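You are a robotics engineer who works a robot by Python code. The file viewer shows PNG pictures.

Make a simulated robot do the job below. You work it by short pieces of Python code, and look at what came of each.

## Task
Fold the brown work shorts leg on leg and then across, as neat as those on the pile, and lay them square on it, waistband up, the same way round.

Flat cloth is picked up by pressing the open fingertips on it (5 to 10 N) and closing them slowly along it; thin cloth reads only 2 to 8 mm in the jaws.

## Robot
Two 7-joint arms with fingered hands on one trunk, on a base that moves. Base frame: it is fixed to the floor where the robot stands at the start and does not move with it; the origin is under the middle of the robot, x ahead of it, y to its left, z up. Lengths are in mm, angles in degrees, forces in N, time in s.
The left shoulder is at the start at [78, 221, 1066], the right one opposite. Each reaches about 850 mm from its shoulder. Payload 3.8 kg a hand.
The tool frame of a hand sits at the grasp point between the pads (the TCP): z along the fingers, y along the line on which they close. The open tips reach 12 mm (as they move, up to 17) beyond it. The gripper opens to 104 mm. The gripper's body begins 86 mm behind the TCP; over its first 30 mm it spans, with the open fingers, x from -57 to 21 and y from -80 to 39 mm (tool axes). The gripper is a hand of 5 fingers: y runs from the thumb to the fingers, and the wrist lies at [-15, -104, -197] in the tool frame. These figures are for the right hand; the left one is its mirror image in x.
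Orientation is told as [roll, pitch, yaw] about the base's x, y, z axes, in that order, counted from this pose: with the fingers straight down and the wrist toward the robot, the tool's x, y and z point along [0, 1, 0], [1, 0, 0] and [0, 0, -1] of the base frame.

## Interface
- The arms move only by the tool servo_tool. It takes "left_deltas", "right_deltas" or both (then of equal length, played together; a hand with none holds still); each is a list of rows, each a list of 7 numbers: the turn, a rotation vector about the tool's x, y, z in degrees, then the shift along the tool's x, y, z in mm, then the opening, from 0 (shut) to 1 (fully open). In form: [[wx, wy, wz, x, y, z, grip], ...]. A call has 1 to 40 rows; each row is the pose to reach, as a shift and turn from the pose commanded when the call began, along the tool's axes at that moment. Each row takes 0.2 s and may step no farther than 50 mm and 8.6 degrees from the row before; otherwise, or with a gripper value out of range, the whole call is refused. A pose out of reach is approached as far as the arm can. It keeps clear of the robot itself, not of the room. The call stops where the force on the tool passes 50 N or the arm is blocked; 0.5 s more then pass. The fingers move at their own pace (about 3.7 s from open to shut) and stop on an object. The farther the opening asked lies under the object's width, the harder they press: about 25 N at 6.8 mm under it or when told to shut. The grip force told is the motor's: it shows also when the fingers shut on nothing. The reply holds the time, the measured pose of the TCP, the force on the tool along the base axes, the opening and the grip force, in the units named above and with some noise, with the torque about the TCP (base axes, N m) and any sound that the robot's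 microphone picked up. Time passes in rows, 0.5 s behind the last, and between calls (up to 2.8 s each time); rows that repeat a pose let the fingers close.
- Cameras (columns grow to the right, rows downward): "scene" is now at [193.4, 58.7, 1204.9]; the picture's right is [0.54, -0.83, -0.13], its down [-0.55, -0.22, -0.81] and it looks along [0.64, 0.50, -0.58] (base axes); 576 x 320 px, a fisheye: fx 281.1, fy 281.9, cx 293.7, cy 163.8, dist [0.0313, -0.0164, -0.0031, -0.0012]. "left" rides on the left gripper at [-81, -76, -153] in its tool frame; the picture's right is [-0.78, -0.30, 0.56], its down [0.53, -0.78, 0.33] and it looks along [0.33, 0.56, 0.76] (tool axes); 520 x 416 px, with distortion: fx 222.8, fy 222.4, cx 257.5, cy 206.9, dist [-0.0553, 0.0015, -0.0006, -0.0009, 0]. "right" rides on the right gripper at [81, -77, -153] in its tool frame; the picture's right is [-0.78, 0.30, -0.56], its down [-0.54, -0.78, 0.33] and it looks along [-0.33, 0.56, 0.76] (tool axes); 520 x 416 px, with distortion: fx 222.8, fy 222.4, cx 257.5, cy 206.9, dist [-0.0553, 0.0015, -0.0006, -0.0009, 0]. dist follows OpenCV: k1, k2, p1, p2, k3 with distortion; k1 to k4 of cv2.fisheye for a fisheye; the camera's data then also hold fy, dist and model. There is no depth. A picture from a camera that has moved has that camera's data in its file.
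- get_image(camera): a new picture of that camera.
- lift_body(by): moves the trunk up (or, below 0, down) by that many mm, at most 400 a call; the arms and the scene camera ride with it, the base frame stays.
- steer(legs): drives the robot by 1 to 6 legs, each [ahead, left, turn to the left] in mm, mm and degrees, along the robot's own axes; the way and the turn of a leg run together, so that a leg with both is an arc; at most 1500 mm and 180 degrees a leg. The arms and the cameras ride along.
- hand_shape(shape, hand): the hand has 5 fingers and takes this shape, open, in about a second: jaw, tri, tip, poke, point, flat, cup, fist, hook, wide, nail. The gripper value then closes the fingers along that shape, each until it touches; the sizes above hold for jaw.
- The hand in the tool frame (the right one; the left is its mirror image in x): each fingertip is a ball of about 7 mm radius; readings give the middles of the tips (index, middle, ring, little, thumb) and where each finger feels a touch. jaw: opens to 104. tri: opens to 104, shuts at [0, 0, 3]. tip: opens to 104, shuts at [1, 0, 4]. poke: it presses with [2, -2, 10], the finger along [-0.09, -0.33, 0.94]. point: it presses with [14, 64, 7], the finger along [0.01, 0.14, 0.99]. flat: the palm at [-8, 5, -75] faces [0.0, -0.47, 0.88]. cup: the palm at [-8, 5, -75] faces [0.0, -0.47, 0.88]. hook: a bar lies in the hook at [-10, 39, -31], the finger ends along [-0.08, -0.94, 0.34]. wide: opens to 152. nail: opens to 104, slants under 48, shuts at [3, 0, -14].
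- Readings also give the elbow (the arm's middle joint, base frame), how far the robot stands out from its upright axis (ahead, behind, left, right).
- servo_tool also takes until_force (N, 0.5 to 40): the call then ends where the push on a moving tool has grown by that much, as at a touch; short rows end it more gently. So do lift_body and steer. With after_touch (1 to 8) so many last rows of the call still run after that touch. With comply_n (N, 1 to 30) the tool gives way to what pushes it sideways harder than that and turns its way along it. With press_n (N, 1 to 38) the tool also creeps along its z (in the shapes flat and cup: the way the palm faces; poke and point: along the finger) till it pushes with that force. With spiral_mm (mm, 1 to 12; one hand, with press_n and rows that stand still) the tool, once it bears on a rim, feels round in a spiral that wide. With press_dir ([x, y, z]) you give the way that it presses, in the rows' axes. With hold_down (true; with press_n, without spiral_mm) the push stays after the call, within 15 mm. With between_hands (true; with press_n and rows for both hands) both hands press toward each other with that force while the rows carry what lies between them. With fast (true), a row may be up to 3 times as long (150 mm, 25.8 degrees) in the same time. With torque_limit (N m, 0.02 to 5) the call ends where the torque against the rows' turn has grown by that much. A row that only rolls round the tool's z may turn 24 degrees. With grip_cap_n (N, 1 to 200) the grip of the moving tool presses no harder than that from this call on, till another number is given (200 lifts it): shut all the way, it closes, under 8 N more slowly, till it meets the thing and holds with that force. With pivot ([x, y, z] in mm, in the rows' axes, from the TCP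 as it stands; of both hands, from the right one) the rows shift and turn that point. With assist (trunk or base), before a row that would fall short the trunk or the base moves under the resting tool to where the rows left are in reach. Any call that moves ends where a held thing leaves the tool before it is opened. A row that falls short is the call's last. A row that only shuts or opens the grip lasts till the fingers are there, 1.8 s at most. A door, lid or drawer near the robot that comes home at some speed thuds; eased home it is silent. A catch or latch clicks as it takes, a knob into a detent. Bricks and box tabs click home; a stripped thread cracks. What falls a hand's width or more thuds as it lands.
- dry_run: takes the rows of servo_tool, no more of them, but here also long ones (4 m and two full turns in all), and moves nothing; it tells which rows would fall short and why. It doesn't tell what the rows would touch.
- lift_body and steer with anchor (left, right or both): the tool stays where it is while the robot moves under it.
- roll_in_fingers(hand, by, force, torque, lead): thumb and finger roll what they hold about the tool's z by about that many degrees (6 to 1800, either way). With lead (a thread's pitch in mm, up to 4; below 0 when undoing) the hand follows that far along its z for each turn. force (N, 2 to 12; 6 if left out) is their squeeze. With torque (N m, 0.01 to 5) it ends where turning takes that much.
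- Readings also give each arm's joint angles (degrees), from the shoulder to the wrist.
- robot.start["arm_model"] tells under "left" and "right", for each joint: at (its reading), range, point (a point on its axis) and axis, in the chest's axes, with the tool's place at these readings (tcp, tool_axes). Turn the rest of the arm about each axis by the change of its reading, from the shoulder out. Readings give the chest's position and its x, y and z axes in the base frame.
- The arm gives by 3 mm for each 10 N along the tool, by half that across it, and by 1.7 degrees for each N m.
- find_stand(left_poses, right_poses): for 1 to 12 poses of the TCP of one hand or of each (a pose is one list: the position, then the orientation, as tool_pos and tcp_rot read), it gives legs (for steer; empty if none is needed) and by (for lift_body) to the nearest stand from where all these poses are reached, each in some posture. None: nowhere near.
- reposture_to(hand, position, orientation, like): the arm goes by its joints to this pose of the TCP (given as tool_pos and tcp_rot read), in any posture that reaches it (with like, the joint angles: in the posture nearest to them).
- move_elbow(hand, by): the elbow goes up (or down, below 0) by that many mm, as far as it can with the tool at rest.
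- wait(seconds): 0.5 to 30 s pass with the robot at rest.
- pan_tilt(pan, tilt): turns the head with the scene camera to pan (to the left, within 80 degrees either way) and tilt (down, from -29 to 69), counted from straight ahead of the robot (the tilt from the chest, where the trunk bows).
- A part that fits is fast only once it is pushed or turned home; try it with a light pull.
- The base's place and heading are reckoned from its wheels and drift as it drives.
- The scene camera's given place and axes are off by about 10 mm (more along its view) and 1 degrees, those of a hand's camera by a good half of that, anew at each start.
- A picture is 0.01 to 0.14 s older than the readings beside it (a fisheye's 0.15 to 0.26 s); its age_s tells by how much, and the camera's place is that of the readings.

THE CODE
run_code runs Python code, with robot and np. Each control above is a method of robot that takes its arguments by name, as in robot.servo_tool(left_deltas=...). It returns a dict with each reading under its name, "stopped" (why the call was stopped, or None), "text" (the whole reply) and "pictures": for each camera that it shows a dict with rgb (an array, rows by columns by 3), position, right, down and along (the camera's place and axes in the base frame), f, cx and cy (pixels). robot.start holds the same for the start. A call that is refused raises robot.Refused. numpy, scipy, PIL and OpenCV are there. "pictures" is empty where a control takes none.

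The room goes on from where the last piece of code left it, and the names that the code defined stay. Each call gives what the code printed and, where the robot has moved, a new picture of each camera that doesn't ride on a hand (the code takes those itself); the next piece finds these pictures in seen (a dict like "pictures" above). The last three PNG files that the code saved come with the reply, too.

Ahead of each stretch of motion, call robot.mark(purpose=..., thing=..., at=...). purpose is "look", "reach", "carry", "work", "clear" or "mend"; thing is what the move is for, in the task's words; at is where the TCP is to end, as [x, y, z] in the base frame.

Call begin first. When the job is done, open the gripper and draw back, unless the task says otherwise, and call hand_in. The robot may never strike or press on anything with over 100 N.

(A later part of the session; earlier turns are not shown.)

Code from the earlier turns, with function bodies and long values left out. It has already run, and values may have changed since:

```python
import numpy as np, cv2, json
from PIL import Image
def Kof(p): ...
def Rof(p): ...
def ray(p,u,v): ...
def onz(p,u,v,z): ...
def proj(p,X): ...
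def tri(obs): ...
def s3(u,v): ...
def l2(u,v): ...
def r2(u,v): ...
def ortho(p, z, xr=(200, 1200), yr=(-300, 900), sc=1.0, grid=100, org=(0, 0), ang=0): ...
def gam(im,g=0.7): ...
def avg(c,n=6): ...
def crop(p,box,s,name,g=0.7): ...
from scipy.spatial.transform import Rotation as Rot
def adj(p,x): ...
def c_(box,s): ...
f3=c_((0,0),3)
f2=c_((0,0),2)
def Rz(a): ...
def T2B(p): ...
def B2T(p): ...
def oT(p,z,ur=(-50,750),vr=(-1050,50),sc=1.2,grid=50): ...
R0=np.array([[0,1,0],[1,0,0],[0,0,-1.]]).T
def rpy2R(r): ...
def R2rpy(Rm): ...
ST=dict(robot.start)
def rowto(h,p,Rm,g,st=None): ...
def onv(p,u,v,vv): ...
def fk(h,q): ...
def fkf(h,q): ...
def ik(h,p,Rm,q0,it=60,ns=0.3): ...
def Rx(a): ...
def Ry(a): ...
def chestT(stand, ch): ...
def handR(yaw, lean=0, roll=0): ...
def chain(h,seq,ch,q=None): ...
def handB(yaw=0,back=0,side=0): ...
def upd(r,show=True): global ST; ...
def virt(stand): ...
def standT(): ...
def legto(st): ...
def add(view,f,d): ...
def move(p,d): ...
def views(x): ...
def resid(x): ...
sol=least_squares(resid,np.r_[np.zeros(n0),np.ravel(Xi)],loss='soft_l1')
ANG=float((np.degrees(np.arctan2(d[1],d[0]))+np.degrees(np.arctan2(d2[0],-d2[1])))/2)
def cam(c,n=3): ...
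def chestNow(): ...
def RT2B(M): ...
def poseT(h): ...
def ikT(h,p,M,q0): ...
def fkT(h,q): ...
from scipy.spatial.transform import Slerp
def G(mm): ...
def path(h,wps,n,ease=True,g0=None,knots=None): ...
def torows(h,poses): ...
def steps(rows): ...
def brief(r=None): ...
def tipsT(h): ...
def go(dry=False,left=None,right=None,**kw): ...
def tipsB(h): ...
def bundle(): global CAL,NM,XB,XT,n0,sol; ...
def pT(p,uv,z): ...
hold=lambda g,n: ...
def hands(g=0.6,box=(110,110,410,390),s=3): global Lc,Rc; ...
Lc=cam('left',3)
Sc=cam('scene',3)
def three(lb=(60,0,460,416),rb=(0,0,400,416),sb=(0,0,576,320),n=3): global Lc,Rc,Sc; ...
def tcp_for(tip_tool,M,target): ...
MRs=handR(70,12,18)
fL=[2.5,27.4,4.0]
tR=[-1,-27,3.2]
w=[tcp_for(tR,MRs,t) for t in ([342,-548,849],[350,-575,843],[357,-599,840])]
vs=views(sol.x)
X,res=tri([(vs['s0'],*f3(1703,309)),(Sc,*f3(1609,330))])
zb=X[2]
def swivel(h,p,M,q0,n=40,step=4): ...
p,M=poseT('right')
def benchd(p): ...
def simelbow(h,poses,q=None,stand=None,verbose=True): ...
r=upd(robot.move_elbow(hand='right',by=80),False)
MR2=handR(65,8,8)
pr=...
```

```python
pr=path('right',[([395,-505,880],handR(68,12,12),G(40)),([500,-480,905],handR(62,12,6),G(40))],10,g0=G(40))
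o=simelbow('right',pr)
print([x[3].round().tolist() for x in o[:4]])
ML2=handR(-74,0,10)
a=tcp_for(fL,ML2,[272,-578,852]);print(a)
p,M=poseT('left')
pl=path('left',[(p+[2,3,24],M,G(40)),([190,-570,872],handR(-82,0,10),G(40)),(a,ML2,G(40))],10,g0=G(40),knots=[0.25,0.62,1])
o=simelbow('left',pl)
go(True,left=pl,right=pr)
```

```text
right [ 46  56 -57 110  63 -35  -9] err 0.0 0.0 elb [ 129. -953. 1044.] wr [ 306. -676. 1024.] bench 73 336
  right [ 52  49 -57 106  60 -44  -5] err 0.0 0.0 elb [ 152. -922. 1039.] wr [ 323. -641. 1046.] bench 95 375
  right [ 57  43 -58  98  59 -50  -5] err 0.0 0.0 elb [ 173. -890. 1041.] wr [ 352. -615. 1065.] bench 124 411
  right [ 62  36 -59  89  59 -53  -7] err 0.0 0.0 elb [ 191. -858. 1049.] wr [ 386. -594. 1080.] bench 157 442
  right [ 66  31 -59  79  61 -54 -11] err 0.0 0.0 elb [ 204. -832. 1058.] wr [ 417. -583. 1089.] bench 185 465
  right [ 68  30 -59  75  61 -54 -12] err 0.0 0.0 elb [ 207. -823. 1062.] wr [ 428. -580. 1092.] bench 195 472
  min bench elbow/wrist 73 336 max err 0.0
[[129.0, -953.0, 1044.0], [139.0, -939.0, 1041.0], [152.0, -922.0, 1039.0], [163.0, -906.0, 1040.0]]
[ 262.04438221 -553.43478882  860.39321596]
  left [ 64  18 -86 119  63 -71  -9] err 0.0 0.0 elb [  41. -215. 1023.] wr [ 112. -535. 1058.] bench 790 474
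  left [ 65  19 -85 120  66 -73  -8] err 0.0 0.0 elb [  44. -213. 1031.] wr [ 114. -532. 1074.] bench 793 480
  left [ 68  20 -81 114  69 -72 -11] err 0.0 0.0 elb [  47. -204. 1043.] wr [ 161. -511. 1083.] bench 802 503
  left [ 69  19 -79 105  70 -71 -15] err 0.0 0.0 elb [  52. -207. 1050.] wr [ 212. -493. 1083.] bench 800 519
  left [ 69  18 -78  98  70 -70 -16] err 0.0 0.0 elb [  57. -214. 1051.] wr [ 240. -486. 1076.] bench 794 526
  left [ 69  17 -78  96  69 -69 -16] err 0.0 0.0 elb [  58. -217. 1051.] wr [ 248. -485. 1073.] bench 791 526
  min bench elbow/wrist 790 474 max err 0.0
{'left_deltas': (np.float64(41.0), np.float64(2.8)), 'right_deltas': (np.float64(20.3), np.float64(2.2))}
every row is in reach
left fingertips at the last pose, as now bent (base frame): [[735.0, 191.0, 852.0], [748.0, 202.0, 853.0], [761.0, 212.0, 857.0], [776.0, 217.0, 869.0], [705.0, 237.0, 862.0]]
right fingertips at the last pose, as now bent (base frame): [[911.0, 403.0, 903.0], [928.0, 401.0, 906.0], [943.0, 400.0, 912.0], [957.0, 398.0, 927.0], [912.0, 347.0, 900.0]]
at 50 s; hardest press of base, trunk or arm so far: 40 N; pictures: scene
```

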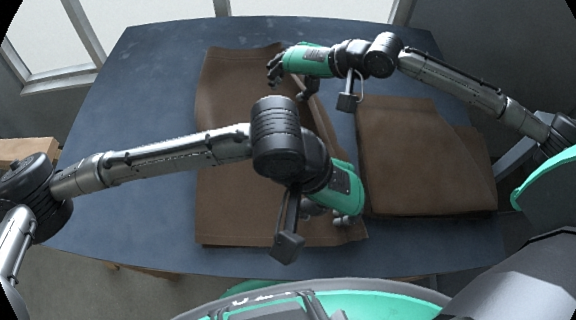

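```python
robot.mark(purpose='mend',thing='right elbow clear of the bench; left hand to the standing side edge',at=[round(x) for x in T2B(a)])
pr=path('right',[([400,-507,882],handR(68,12,12),G(40)),([545,-515,925],handR(62,12,6),G(40))],12,g0=G(40))
pl=path('left',[(p+[2,3,24],M,G(40)),([190,-570,872],handR(-82,0,10),G(40)),(a,ML2,G(40))],12,g0=G(40),knots=[0.25,0.62,1])
o=simelbow('right',pr,verbose=False);print([round(x[5]) for x in o])
go(left=pl,right=pr)
three()
```

```text
[73, 82, 95, 107, 117, 129, 141, 155, 169, 183, 196, 206]
stopped: None t 52.8
left T [ 262.2 -553.5  860.4] z [-0.    0.18 -0.98] y [ 0.28 -0.95 -0.17] F [-0.   0.2  0. ] gap 38.4 gf 0.0 q [ 68  17 -76  96  68 -70 -16] elb [  57. -218. 1046.]
right T [ 545.1 -515.   924.9] z [ 0.18  0.01 -0.98] y [0.47 0.88 0.09] F [-0.6  0.1  0.1] gap 39.8 gf 0.0 q [ 71  29 -56  65  68 -56 -24] elb [ 215. -817. 1077.]
   left_fingertips: [[-5.9, 26.5, 3.8], [11.1, 27.4, 4.1], [27.7, 26.6, 0.2], [43.0, 30.2, -12.1], [0.6, -28.4, 3.6]]
   right_fingertips: [[6.0, 27.9, 4.5], [-11.4, 27.4, 4.1], [-26.7, 28.2, -0.3], [-42.6, 29.6, -11.3], [-0.5, -28.4, 3.3]]
   left joints allow a turn about the tool's z of: [100.0, -160.0]
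   right joints allow a turn about the tool's z of: [130.0, -40.0]
   hardest press of base, trunk or arm so far: 40 N
   stops so far: 2
at 53 s; hardest press of base, trunk or arm so far: 40 N; pictures: scene, a.png, b.png, c.png
```

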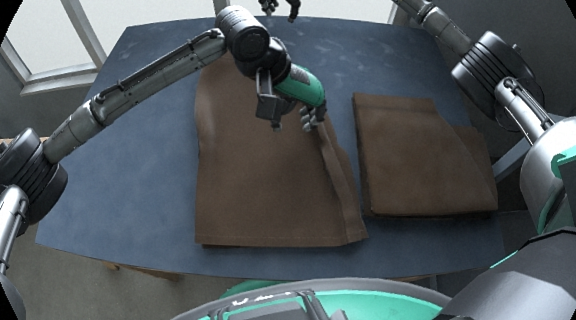

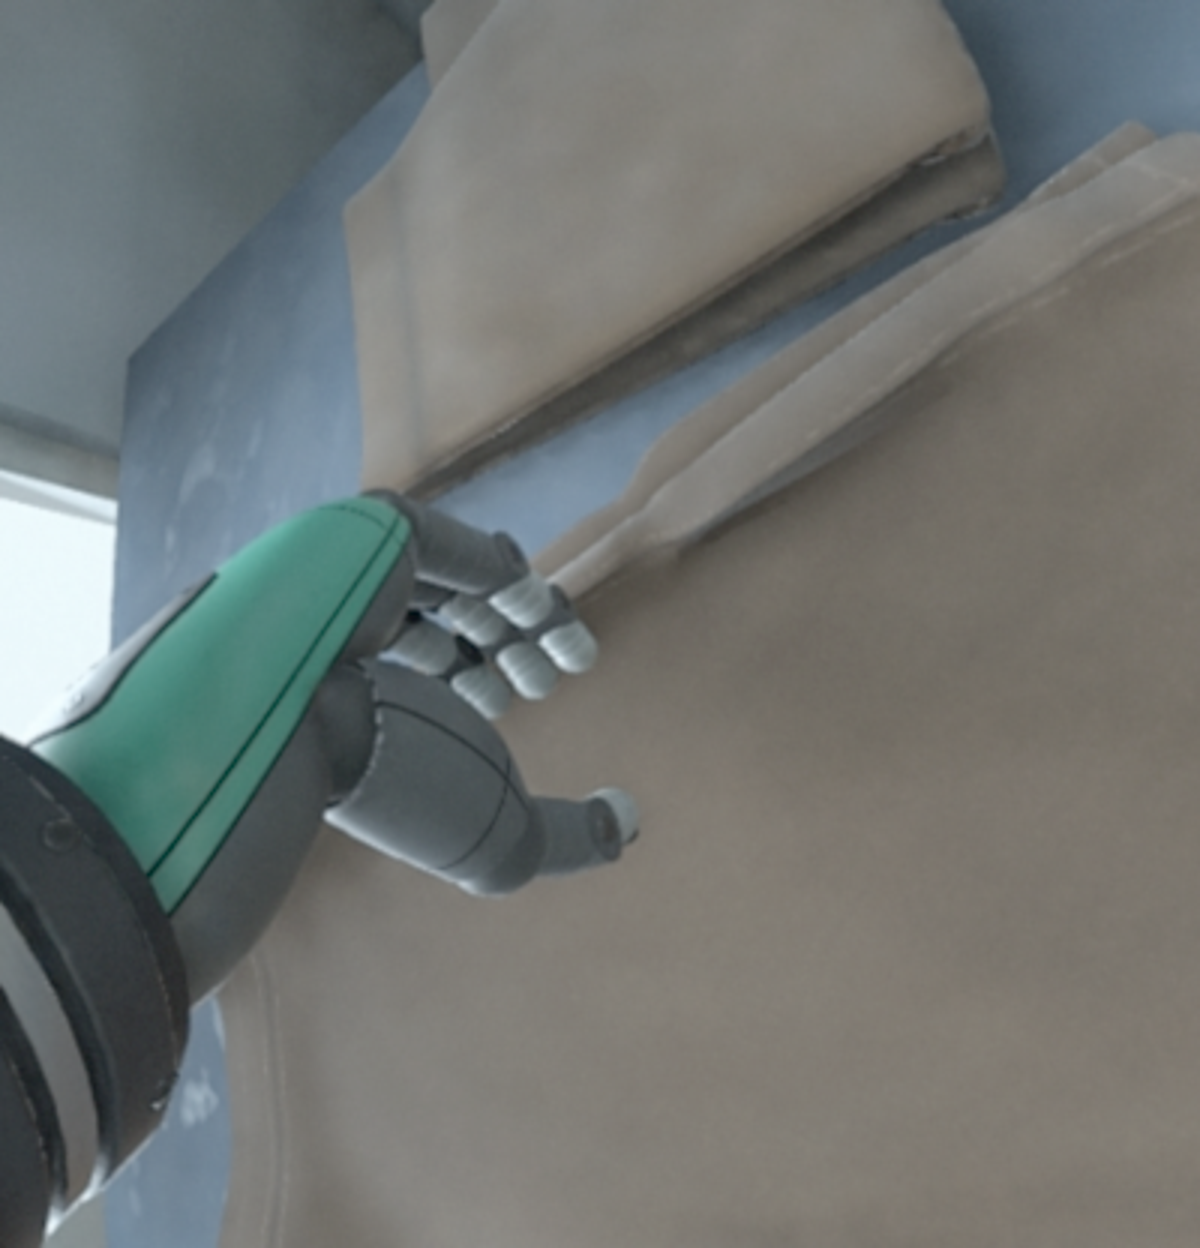

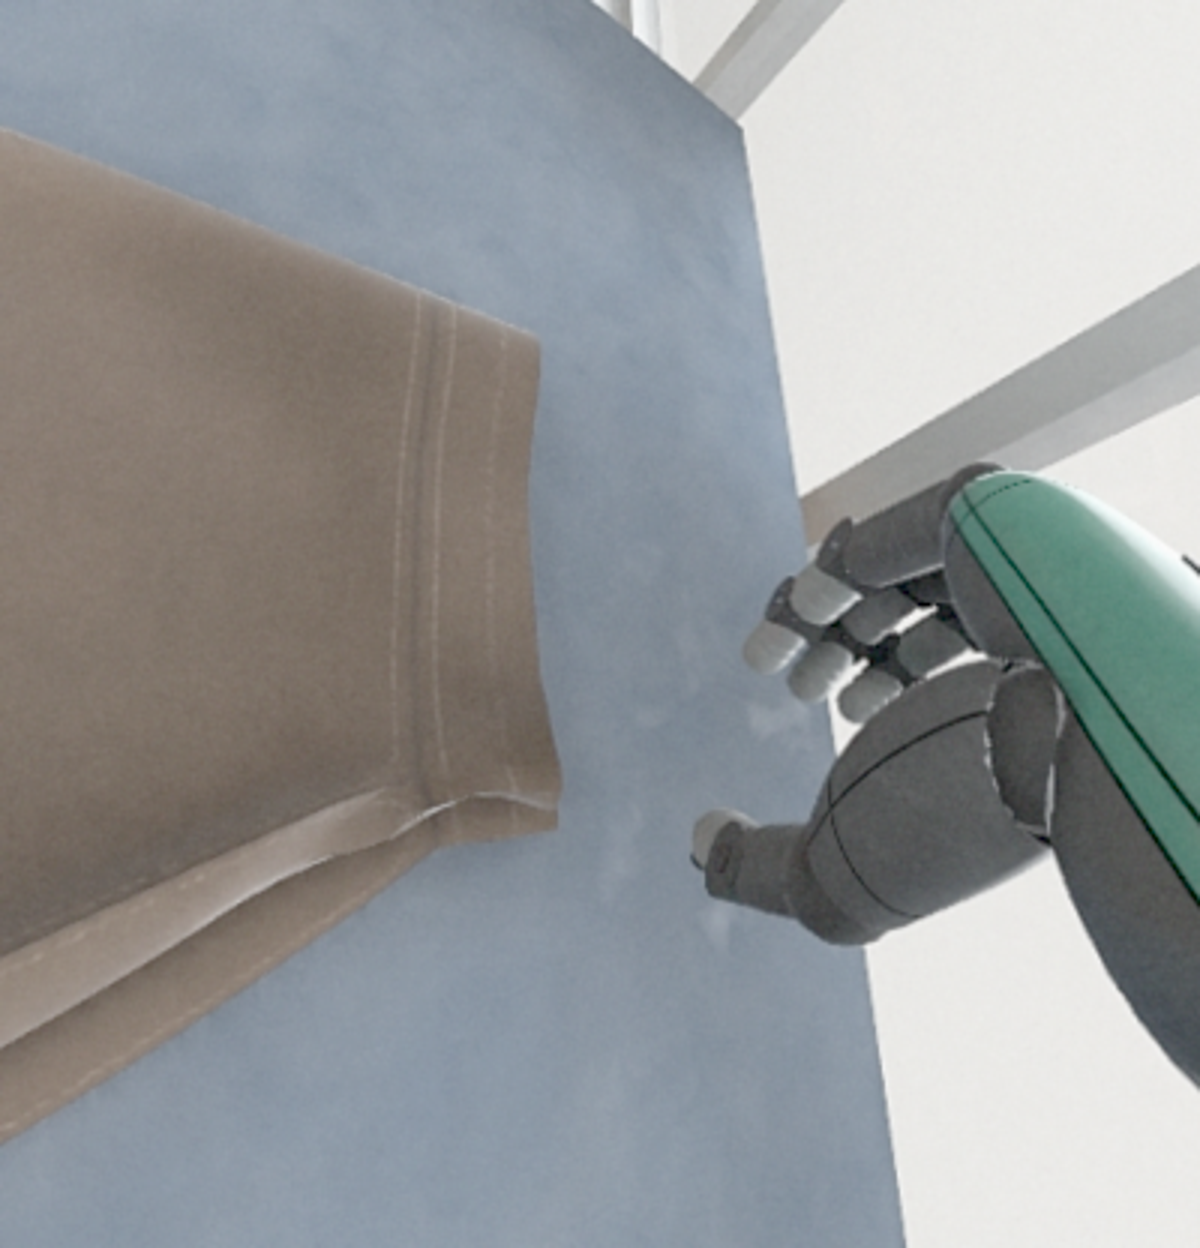

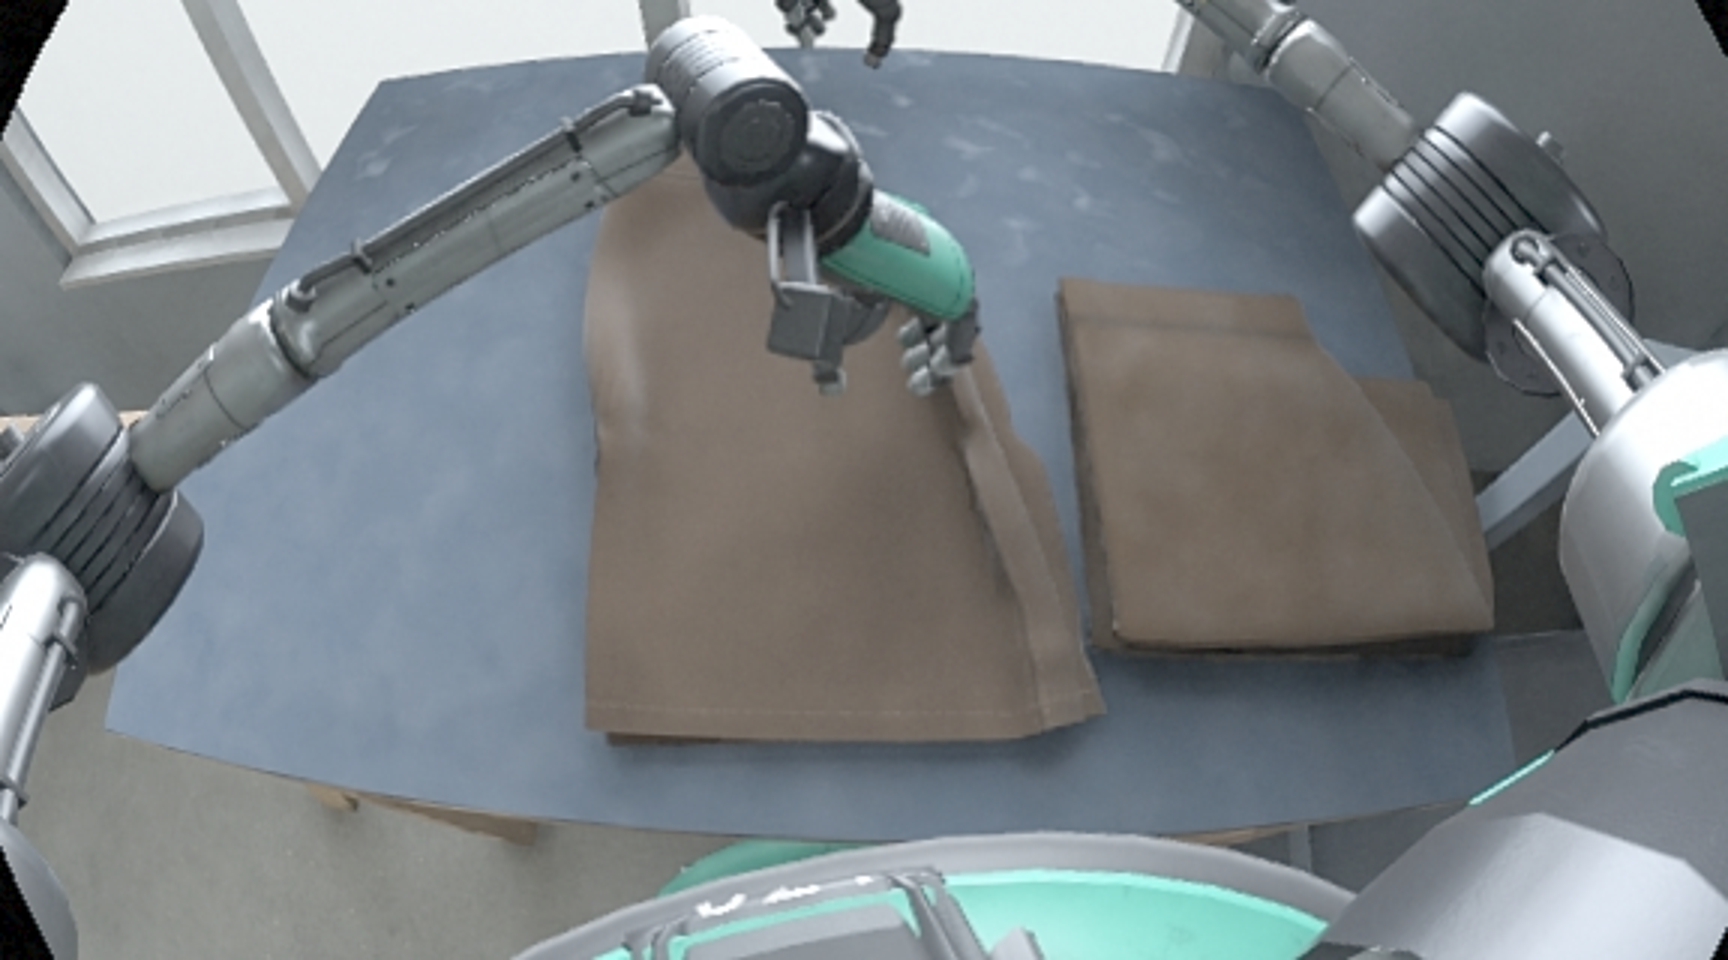

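```python
la=c_((60,0),3)
for n,a_1,b_1 in [('seam notch',(966,452),(676,553)),('outer notch',(990,425),(640,512)),('low notch',(1017,438),(622,497)),('hem out low',(1105,712),(1132,121)),('hem top edge',(1088,716),(1158,142))]:
    X,res=tri([(Sc,*f3(*a_1)),(Lc,*la(*b_1))]);print(n,B2T(X).round(1),np.round(res,1))
Image.fromarray(gam(oT(Sc,830,ur=(0,620),vr=(-760,-260),sc=2))).save('a.png')
crop(Lc,(200,20,520,260),5,'b.png',0.55)
```

```text
seam notch [ 232.4 -608.8  827. ] [1. 1.]
outer notch [ 236.3 -619.9  847.7] [4.2 4.2]
low notch [ 254.9 -645.9  811.1] [0.2 0.2]
hem out low [  68.3 -684.7  822.2] [1.4 1.4]
hem top edge [  66.  -674.3  822.3] [1.6 1.6]
at 53 s; hardest press of base, trunk or arm so far: 40 N; pictures: a.png, b.png
```

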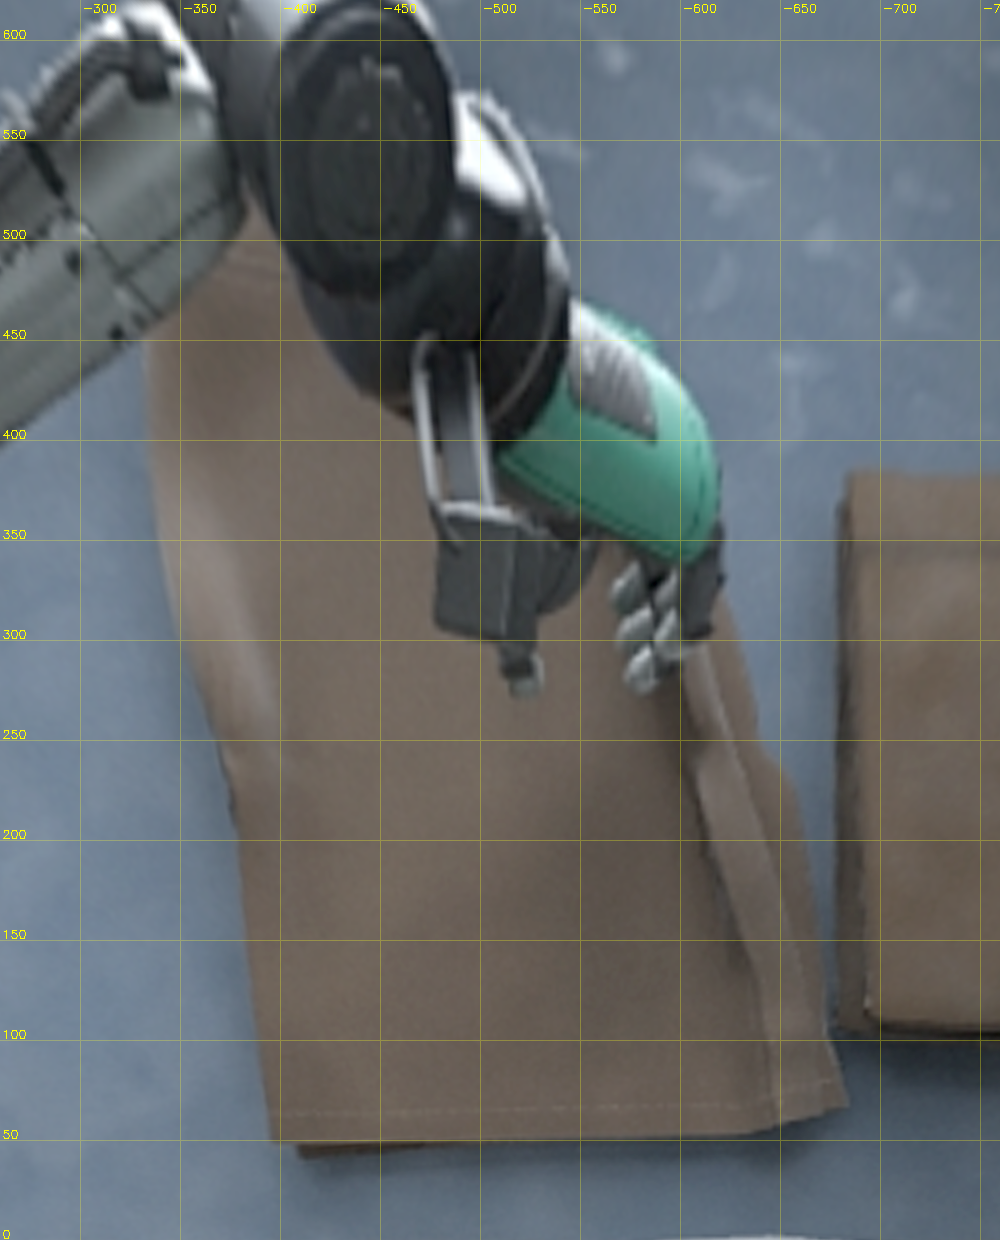

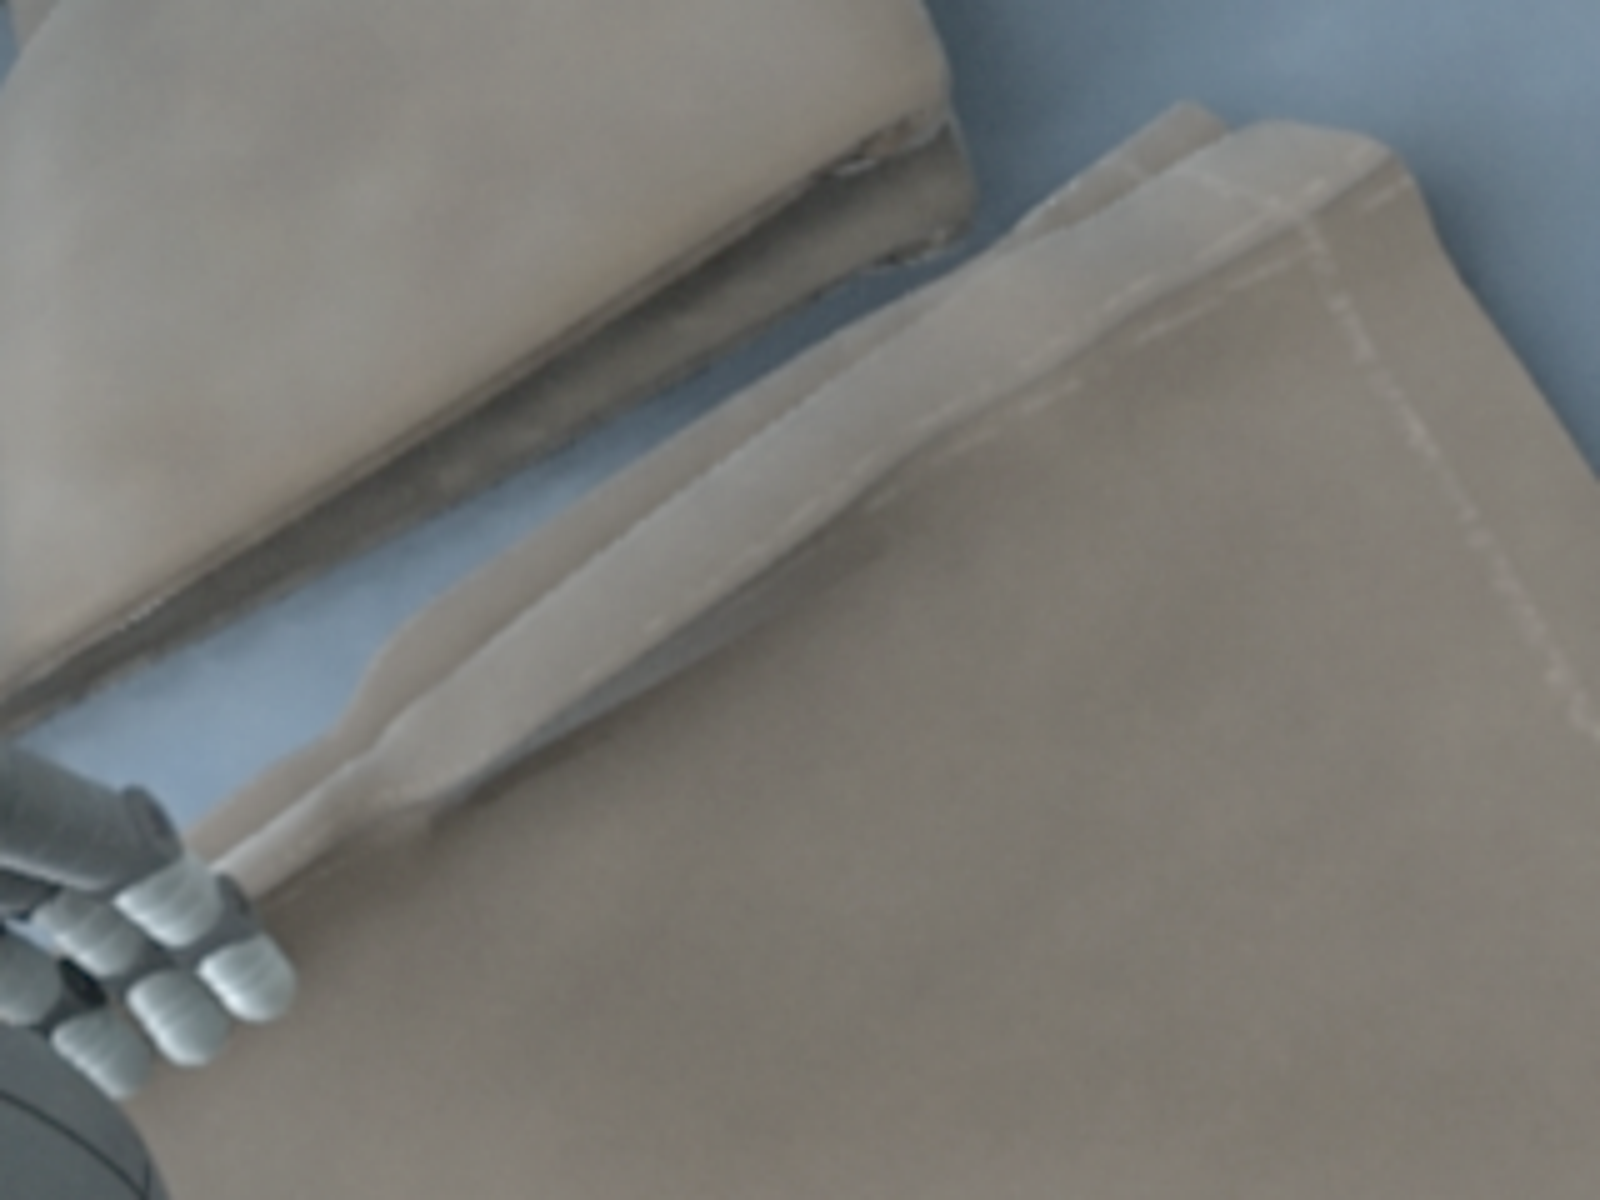

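```python
w=[tcp_for(fL,ML2,t) for t in ([232,-588,838],[238,-610,835],[247,-642,834])]
robot.mark(purpose='work',thing='smooth the rolled side edge of the shorts',at=[round(x) for x in T2B(w[-1])])
pl=path('left',[(x,ML2,G(40)) for x in w],14,g0=G(40),knots=[0.35,0.6,1])
go(left=pl);print(tipsT('left').round(1))
three(lb=(100,0,520,416))
```

```text
stopped: None t 56.1
left T [ 236.8 -617.9  842.6] z [-0.    0.18 -0.98] y [ 0.28 -0.95 -0.17] F [-0.   0.2  0. ] gap 38.6 gf 0.0 q [ 67   9 -81  95  62 -68  -8] elb [  68. -259. 1036.]
right T [ 544.9 -515.1  924.7] z [ 0.18  0.01 -0.98] y [0.47 0.88 0.1 ] F [-0.4 -0.1 -0.1] gap 39.8 gf 0.1 q [ 71  29 -56  65  68 -56 -24] elb [ 214. -818. 1077.]
   left_fingertips: [[-5.9, 26.5, 3.8], [11.1, 27.4, 4.1], [27.7, 26.6, 0.2], [43.0, 30.2, -12.1], [0.6, -28.4, 3.6]]
   right_fingertips: [[6.0, 27.9, 4.5], [-11.4, 27.4, 4.1], [-26.7, 28.2, -0.3], [-42.6, 29.6, -11.3], [-0.5, -28.4, 3.3]]
   left joints allow a turn about the tool's z of: [80.0, -100.0]
   hardest press of base, trunk or arm so far: 40 N
   stops so far: 2
[[ 238.4 -643.9  834.1]
 [ 255.  -640.1  834.5]
 [ 270.7 -635.5  839.3]
 [ 286.4 -636.9  851.5]
 [ 229.5 -590.2  843.9]]
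at 56 s; hardest press of base, trunk or arm so far: 40 N; pictures: scene, a.png, b.png, c.png
```

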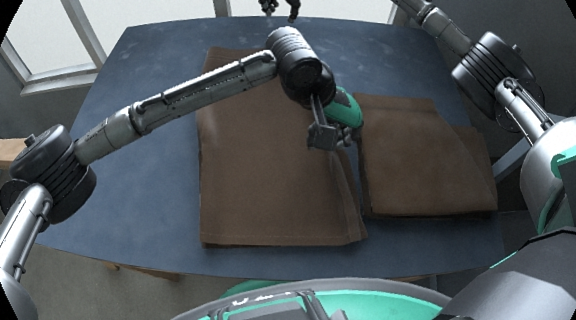

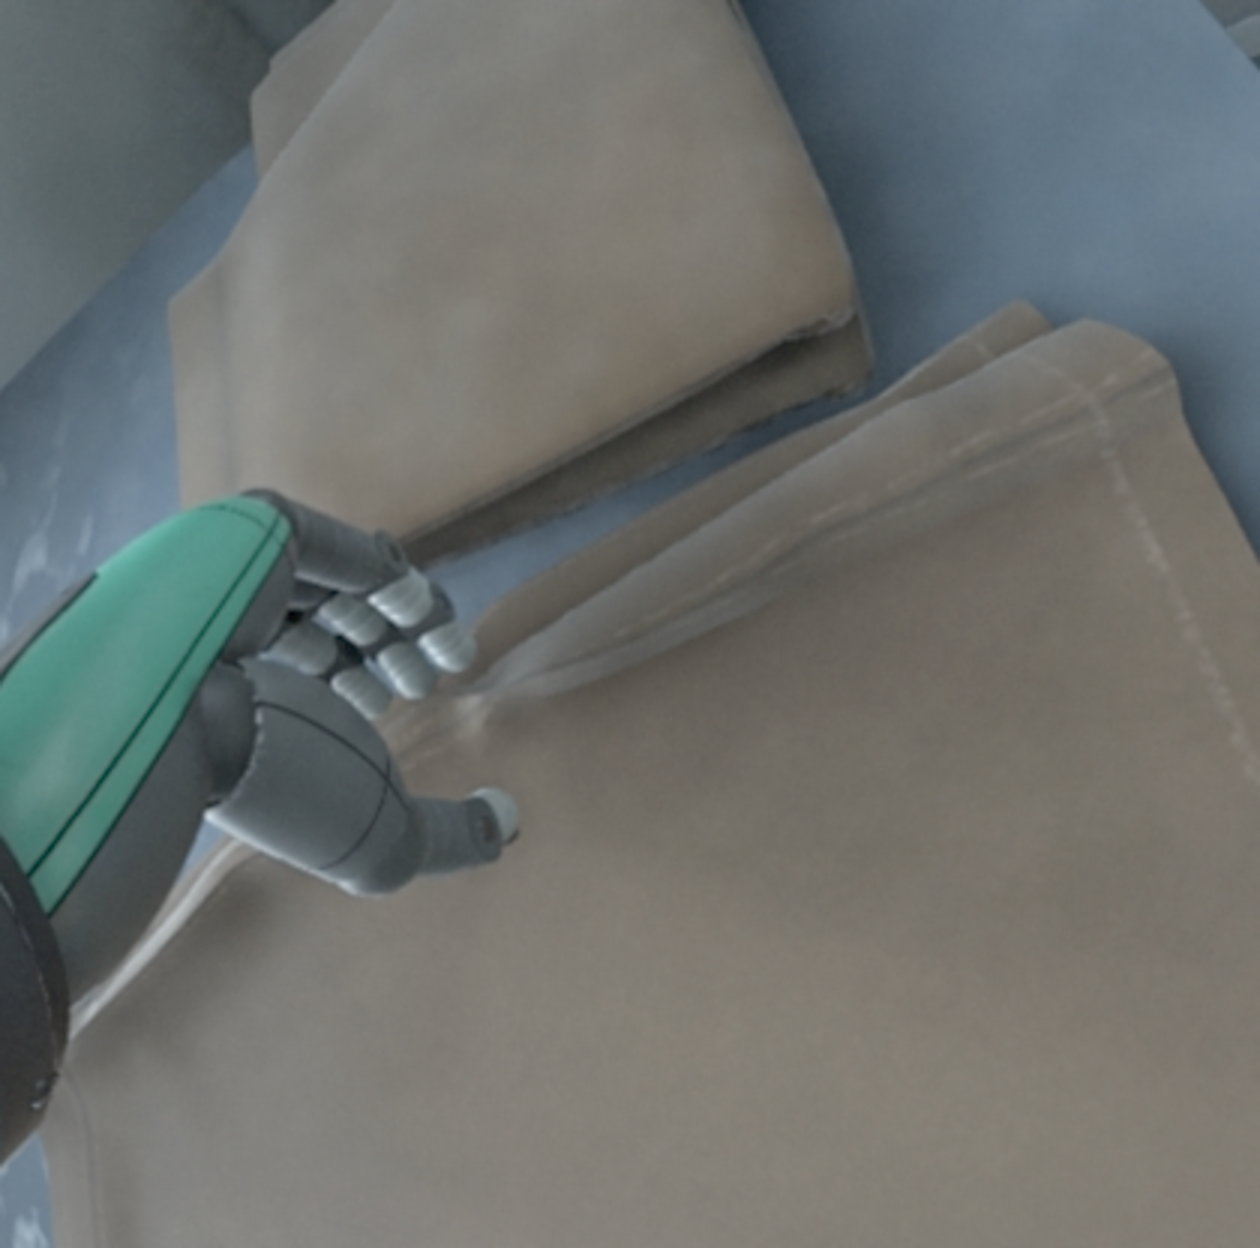

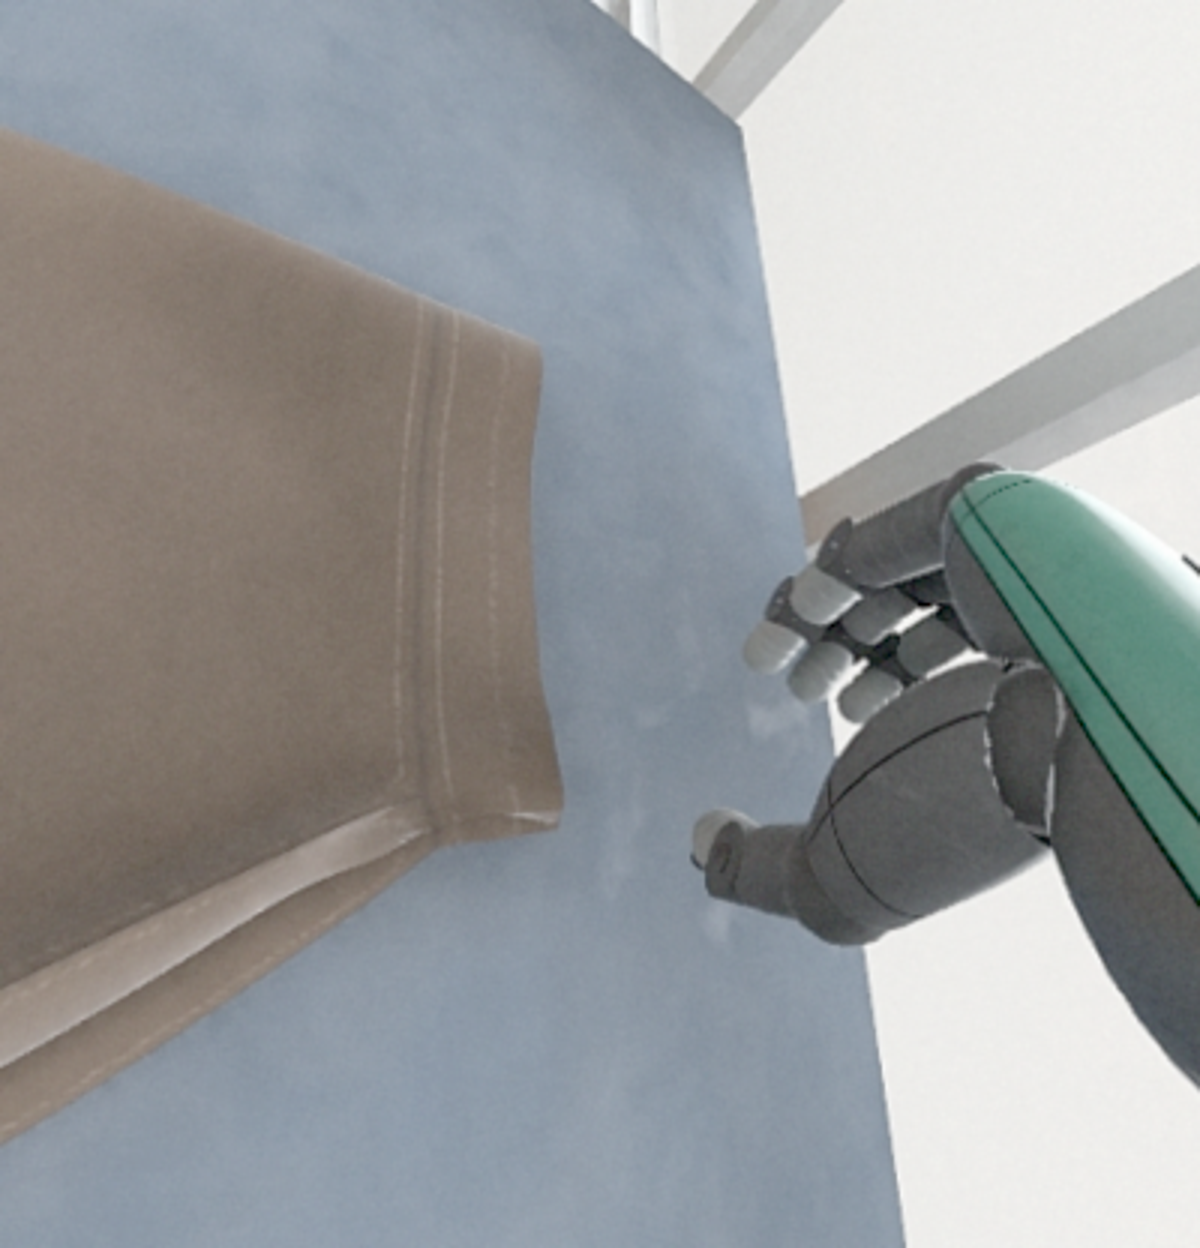

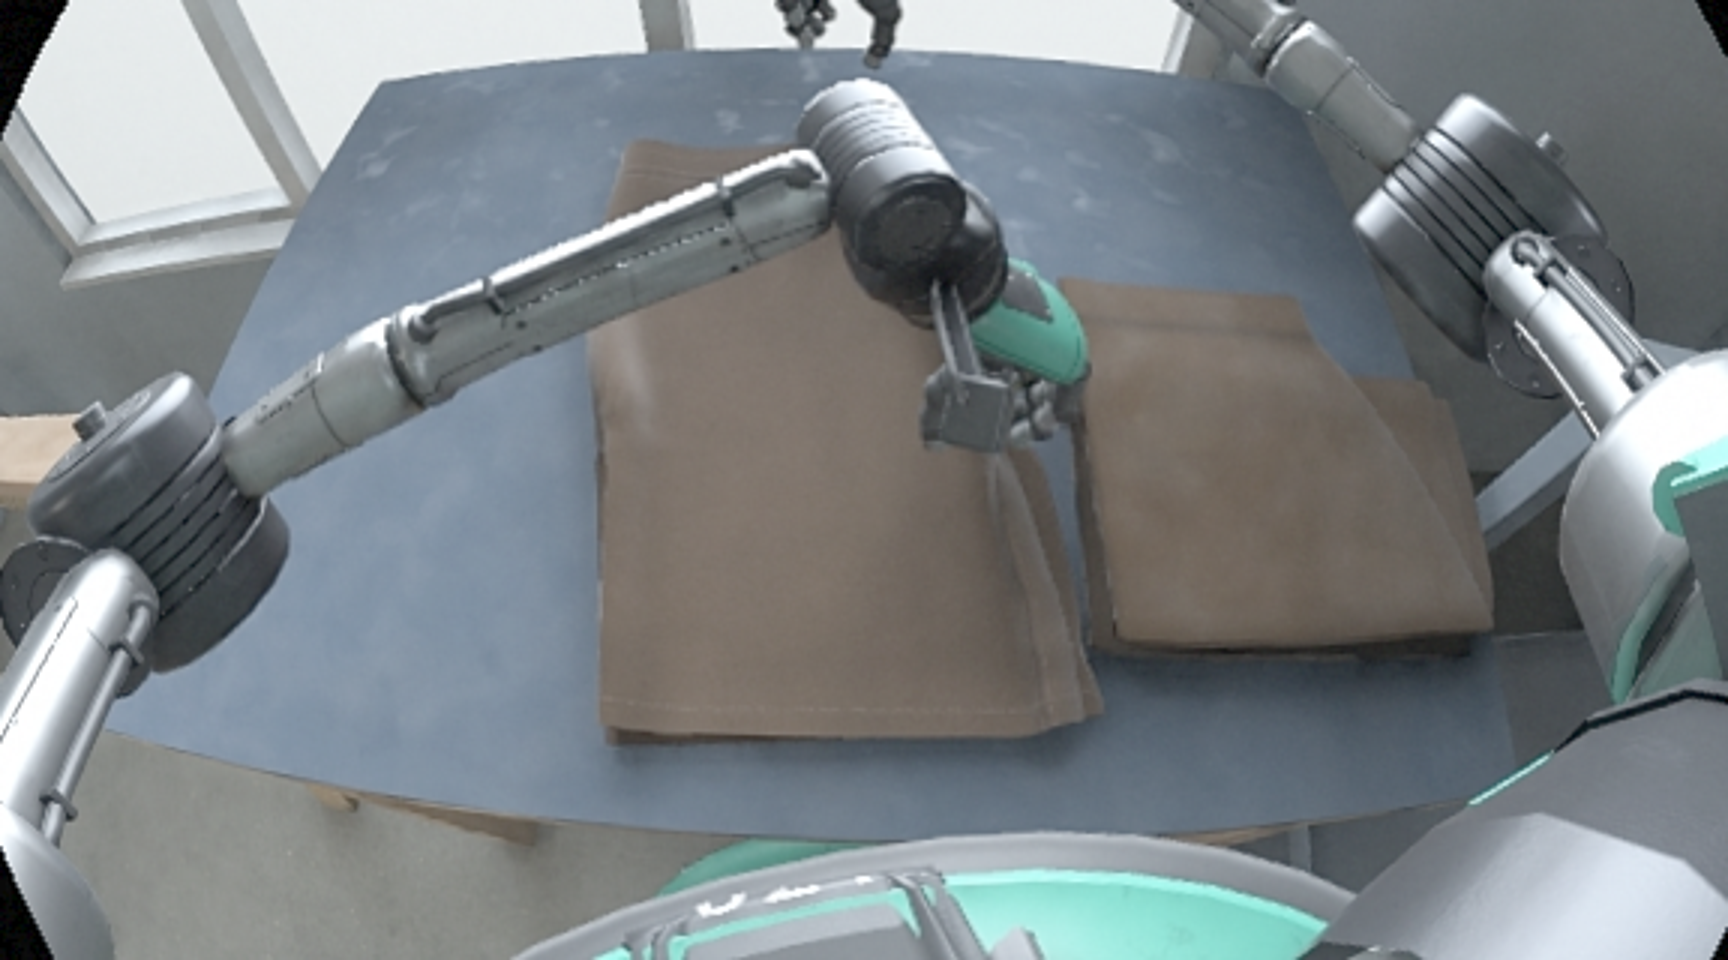

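```python
def hB(yaw=0,back=0,side=0): return Rz(yaw)@Rx(side)@Ry(-back)@R0   # side>0: wrist to the right; back>0: wrist toward the robot
def interp(wps,n):
    out=[]
    for (p0,M0),(p1,M1) in zip(wps[:-1],wps[1:]):
        sl=Slerp([0,1],Rot.from_matrix([M0,M1]))
        for t in np.arange(1,n+1)/n: out.append((np.array(p0)*(1-t)+np.array(p1)*t,sl(t).as_matrix(),0))
    return out
def toStand(st,p,M,frm=None):
    # pose given for a robot at st -> same body-relative pose for the robot at frm
    frm=standT() if frm is None else frm; D=Rz(frm[2]-st[2]); return D@(np.array(p,float)-np.r_[st[:2],0])+np.r_[frm[:2],0], D@M
SC=(-375,-585,0)
seqs={'left':[([262,-400,940],hB(7,0,-5)),([258,-400,835],hB(7,0,-5)),([265,-430,1130],hB(0,35,-5)),([400,-715,1120],hB(-10,42,-5)),([250,-715,985],hB(-10,52,-5)),([108,-715,868],hB(-10,60,-5))],
'right':[([290,-600,940],hB(7,0,0)),([284,-600,835],hB(7,0,0)),([265,-632,1130],hB(0,35,0)),([400,-917,1120],hB(-10,42,0)),([250,-917,985],hB(-10,52,0)),([108,-917,868],hB(-10,60,0))]}
for h in seqs:
    p0,M0=toStand(SC,*seqs[h][0]);print(h,p0.round())
    o=simelbow(h,interp([poseT(h),(p0,M0)],8),verbose=False);print(o[-1][0].round(),o[-1][3].round(),min(x[5] for x in o))
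    o=simelbow(h,interp(seqs[h],6),q=o[-1][0],stand=SC)
```

```text
left [ 408. -222.  940.]
[ 69.  40. -59.  88.  44. -73.  50.] [  -7. -122. 1080.] 785.6929410644982
  left [ 68  40 -59  87  43 -71  50] err 0.0 0.0 elb [-114. -195. 1074.] wr [ 154. -381. 1118.] bench 814 637
  left [ 62  41 -61  91  34 -63  56] err 0.0 0.0 elb [-130. -188. 1054.] wr [ 133. -386. 1068.] bench 819 624
  left [ 75  37 -56 103  19 -67  60] err 0.0 0.0 elb [ -97. -204. 1102.] wr [  88. -448. 1224.] bench 808 603
  left [ 83  -6 -67  52  -2 -46  71] err 0.0 0.0 elb [ -50. -417. 1121.] wr [ 170. -657. 1166.] bench 602 388
  left [ 56   8 -76  88 -39 -63  90] err 0.0 0.0 elb [-105. -351.  992.] wr [  12. -659.  998.] bench 654 346
  left [ 41  10 -88  90 -64 -74 104] err 0.0 0.0 elb [-167. -342.  935.] wr [-109. -661.  875.] bench 663 344
  min bench elbow/wrist 583 344 max err 0.0
right [ 488. -407.  940.]
[ 76.  13. -63.  67.  39. -72.  41.] [ 220. -734. 1087.] 209.80770051568715
  right [ 74  13 -63  67  38 -71  41] err 0.0 0.0 elb [ -57. -844. 1079.] wr [ 187. -628. 1120.] bench 182 398
  right [ 68  17 -66  74  29 -66  49] err 0.0 0.0 elb [ -73. -865. 1052.] wr [ 159. -632. 1070.] bench 152 381
  right [ 77  34 -59 102  14 -74  59] err 0.0 0.0 elb [ -83. -944. 1105.] wr [  86. -689. 1226.] bench 128 393
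  right [ 70  49 -53  83  12 -42  58] err 0.0 0.0 elb [ -137. -1010.  1100.] wr [ 164. -895. 1168.] bench 107 207
  right [ 29  69 -45 113 -36 -49 104] err 0.0 0.0 elb [ -263. -1069.  1069.] wr [   7. -894.  999.] bench 76 112
  right [  6  72 -49 116 -69 -67 129] err 0.0 0.0 elb [ -313. -1075.  1065.] wr [-114. -893.  876.] bench 72 112
  min bench elbow/wrist 72 112 max err 0.0
at 56 s; hardest press of base, trunk or arm so far: 40 N; pictures: none, as the robot has not moved
```

```python
def chestAt(stand):
    c,C=chestNow();cT=B2T(c);CT=Rz(-ANG)@C;s0=standT();D=Rz(stand[2]-s0[2]);return np.r_[stand[:2],0]+D@(cT-np.r_[s0[:2],0]),D@CT
def elbow_by(h,q,p,M,stand,dz):
    cT,CT=chestAt(stand);q=np.array(q,float);pc=CT.T@(np.array(p,float)-cT);Mc=CT.T@M
    z0=(CT@fkf(h,q)[2][3])[2]
    for i in range(80):
        pp,RR,pts,axs=fkf(h,q);z=(CT@pts[3])[2]
        if abs(z-z0)>=abs(dz): break
        J=np.vstack([np.cross(axs,pp-pts).T/300,axs.T]);v=np.linalg.svd(J)[2][-1]
        dzv=(CT@fkf(h,q+v)[2][3])[2]-z
        if abs(dzv)<0.3: break
        q=ik(h,pc,Mc,q+2*v*np.sign(dzv*dz),it=5,ns=0)[0]
    return q
for st in [(-375,-585,0),(-360,-540,-10),(-350,-520,-20)]:
    for dz in (-70,0,90):
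        h='right';p0,M0=toStand(st,*seqs[h][0])
        o=simelbow(h,interp([poseT(h),(p0,M0)],6),verbose=False)
        o=simelbow(h,interp(seqs[h][:3],4),q=o[-1][0],stand=st,verbose=False);e1=max(x[1] for x in o)
        q=elbow_by(h,o[-1][0],*seqs[h][2],st,dz*1.5) if dz else o[-1][0]
        o=simelbow(h,interp(seqs[h][2:],5),q=q,stand=st,verbose=False)
        print(st,dz,'err',round(e1,1),round(max(x[1] for x in o),1),'bench',round(min(x[5] for x in o)),'elb',o[0][3].round(),o[4][3].round(),o[-1][3].round(),o[-1][0].round())
    h='left';p0,M0=toStand(st,*seqs[h][0])
    o=simelbow(h,interp([poseT(h),(p0,M0)],6),verbose=False)
    o=simelbow(h,interp(seqs[h],4),q=o[-1][0],stand=st,verbose=False);print('  left err',round(max(x[1] for x in o),1),'min J4',min(x[0][3] for x in o).round(),o[-1][0].round())
```

```text
(-375, -585, 0) -70 err 0.0 0.0 bench 72 elb [-100. -842.  999.] [ -97. -912. 1037.] [-432. -810.  900.] [-19.  -0.  16. 116. -27.   7.  34.]
(-375, -585, 0) 0 err 0.0 0.0 bench 73 elb [ -86. -948. 1106.] [-114. -991. 1116.] [ -312. -1075.  1066.] [  6.  72. -50. 116. -69. -67. 129.]
(-375, -585, 0) 90 err 0.0 0.0 bench 114 elb [ -96. -968. 1236.] [ -119. -1004.  1208.] [ -257. -1079.  1107.] [  58.   75. -108.  116.  -61.  -79.  135.]
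  left err 0.0 min J4 37.0 [ 41.  10. -88.  90. -64. -74. 104.]
(-360, -540, -10) -70 err 0.0 0.0 bench 135 elb [-125. -799.  998.] [-105. -860. 1057.] [-435. -821.  900.] [-13.  13.   6. 110.   3.   6.  12.]
(-360, -540, -10) 0 err 0.0 0.0 bench 11 elb [-118. -920. 1102.] [-127. -939. 1122.] [-417. -971.  978.] [ -9.  49. -18. 110. -87. -35. 127.]
(-360, -540, -10) 90 err 0.0 0.0 bench 96 elb [-129. -942. 1233.] [-133. -953. 1206.] [ -317. -1041.  1089.] [ 52.  71. -95. 110. -66. -65. 137.]
  left err 0.0 min J4 54.0 [ 44.  10. -91.  90. -60. -86. 104.]
(-350, -520, -20) -70 err 0.0 0.0 bench 249 elb [-150. -722. 1001.] [-102. -776. 1104.] [-370. -686.  888.] [ -0. -13.  18. 103.  89. -30. -96.]
(-350, -520, -20) 0 err 0.0 0.0 bench 58 elb [-144. -892. 1101.] [-133. -889. 1140.] [-420. -771.  886.] [ -4.   8.   3. 103. -63.  12.  72.]
(-350, -520, -20) 90 err 0.0 0.0 bench 53 elb [-155. -916. 1230.] [-138. -899. 1203.] [ -373. -1004.  1046.] [ 42.  62. -77. 103. -73. -51. 136.]
  left err 0.0 min J4 69.0 [ 41.  14. -87.  94. -61. -93. 102.]
at 56 s; hardest press of base, trunk or arm so far: 40 N; pictures: none, as the robot has not moved
```

```python
def sim2(h,poses,q,stand,ch):
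    cT,CT=chestT(np.array(stand,float),ch);out=[];q=np.array(q,float)
    for p,M,g in poses:
        q,e,er,pts=ik(h,CT.T@(np.array(p)-cT),CT.T@M,q,it=14,ns=0); W=np.array([CT@x+cT for x in pts])
        out.append((q.copy(),e,er,W[3],W[5],benchd(W[3]),benchd(W[5])))
    return out
for ch in [(-30,1263,0.5)]:
  for st in [(-330,-585,0),(-330,-630,0),(-345,-600,5),(-320,-560,-5)]:
    for h in ('right','left'):
        p0,M0=toStand(st,*seqs[h][0])
        o=simelbow(h,interp([poseT(h),(p0,M0)],6),verbose=False)
        o=sim2(h,interp([seqs[h][0]]+seqs[h],4),o[-1][0],st,ch)
        print(st,h,'err',round(max(x[1] for x in o),1),'minJ4',min(x[0][3] for x in o).round(),'bench',round(min(x[5] for x in o)),'elb',o[7][3].round(),o[15][3].round(),o[-1][3].round(),o[-1][0].round())
```

```text
(-330, -585, 0) right err 0.0 minJ4 53.0 bench 100 elb [ -73. -822. 1106.] [ -120. -1001.  1174.] [ -310. -1045.  1093.] [ -2.  59. -51.  99. -82. -66. 136.]
(-330, -585, 0) left err 0.0 minJ4 43.0 bench 605 elb [-123. -214. 1105.] [ -44. -433. 1192.] [-185. -367. 1003.] [ 28.   5. -88.  74. -75. -72. 117.]
(-330, -630, 0) right err 0.0 minJ4 44.0 bench 93 elb [ -69. -825. 1114.] [ -107. -1033.  1174.] [ -284. -1082.  1086.] [  8.  57. -65. 101. -77. -72. 131.]
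(-330, -630, 0) left err 0.0 minJ4 55.0 bench 600 elb [-135. -238. 1113.] [ -42. -433. 1172.] [-202. -370.  997.] [ 24.  13. -83.  82. -79. -69. 117.]
(-345, -600, 5) right err 0.0 minJ4 53.0 bench 111 elb [ -68. -829. 1107.] [ -115. -1015.  1177.] [ -279. -1064.  1104.] [  0.  62. -57. 101. -76. -73. 136.]
(-345, -600, 5) left err 5.5 minJ4 17.0 bench 564 elb [-142. -251. 1106.] [ -86. -493. 1227.] [-197. -376. 1015.] [ 33.   4. -95.  71. -70. -71. 120.]
(-320, -560, -5) right err 0.0 minJ4 53.0 bench 78 elb [ -83. -808. 1106.] [-128. -974. 1172.] [ -356. -1002.  1071.] [ -9.  53. -38.  97. -92. -54. 140.]
(-320, -560, -5) left err 0.0 minJ4 51.0 bench 627 elb [-100. -181. 1108.] [ -17. -407. 1183.] [-150. -362. 1006.] [ 30.   4. -91.  73. -70. -79. 116.]
at 56 s; hardest press of base, trunk or arm so far: 40 N; pictures: none, as the robot has not moved
```

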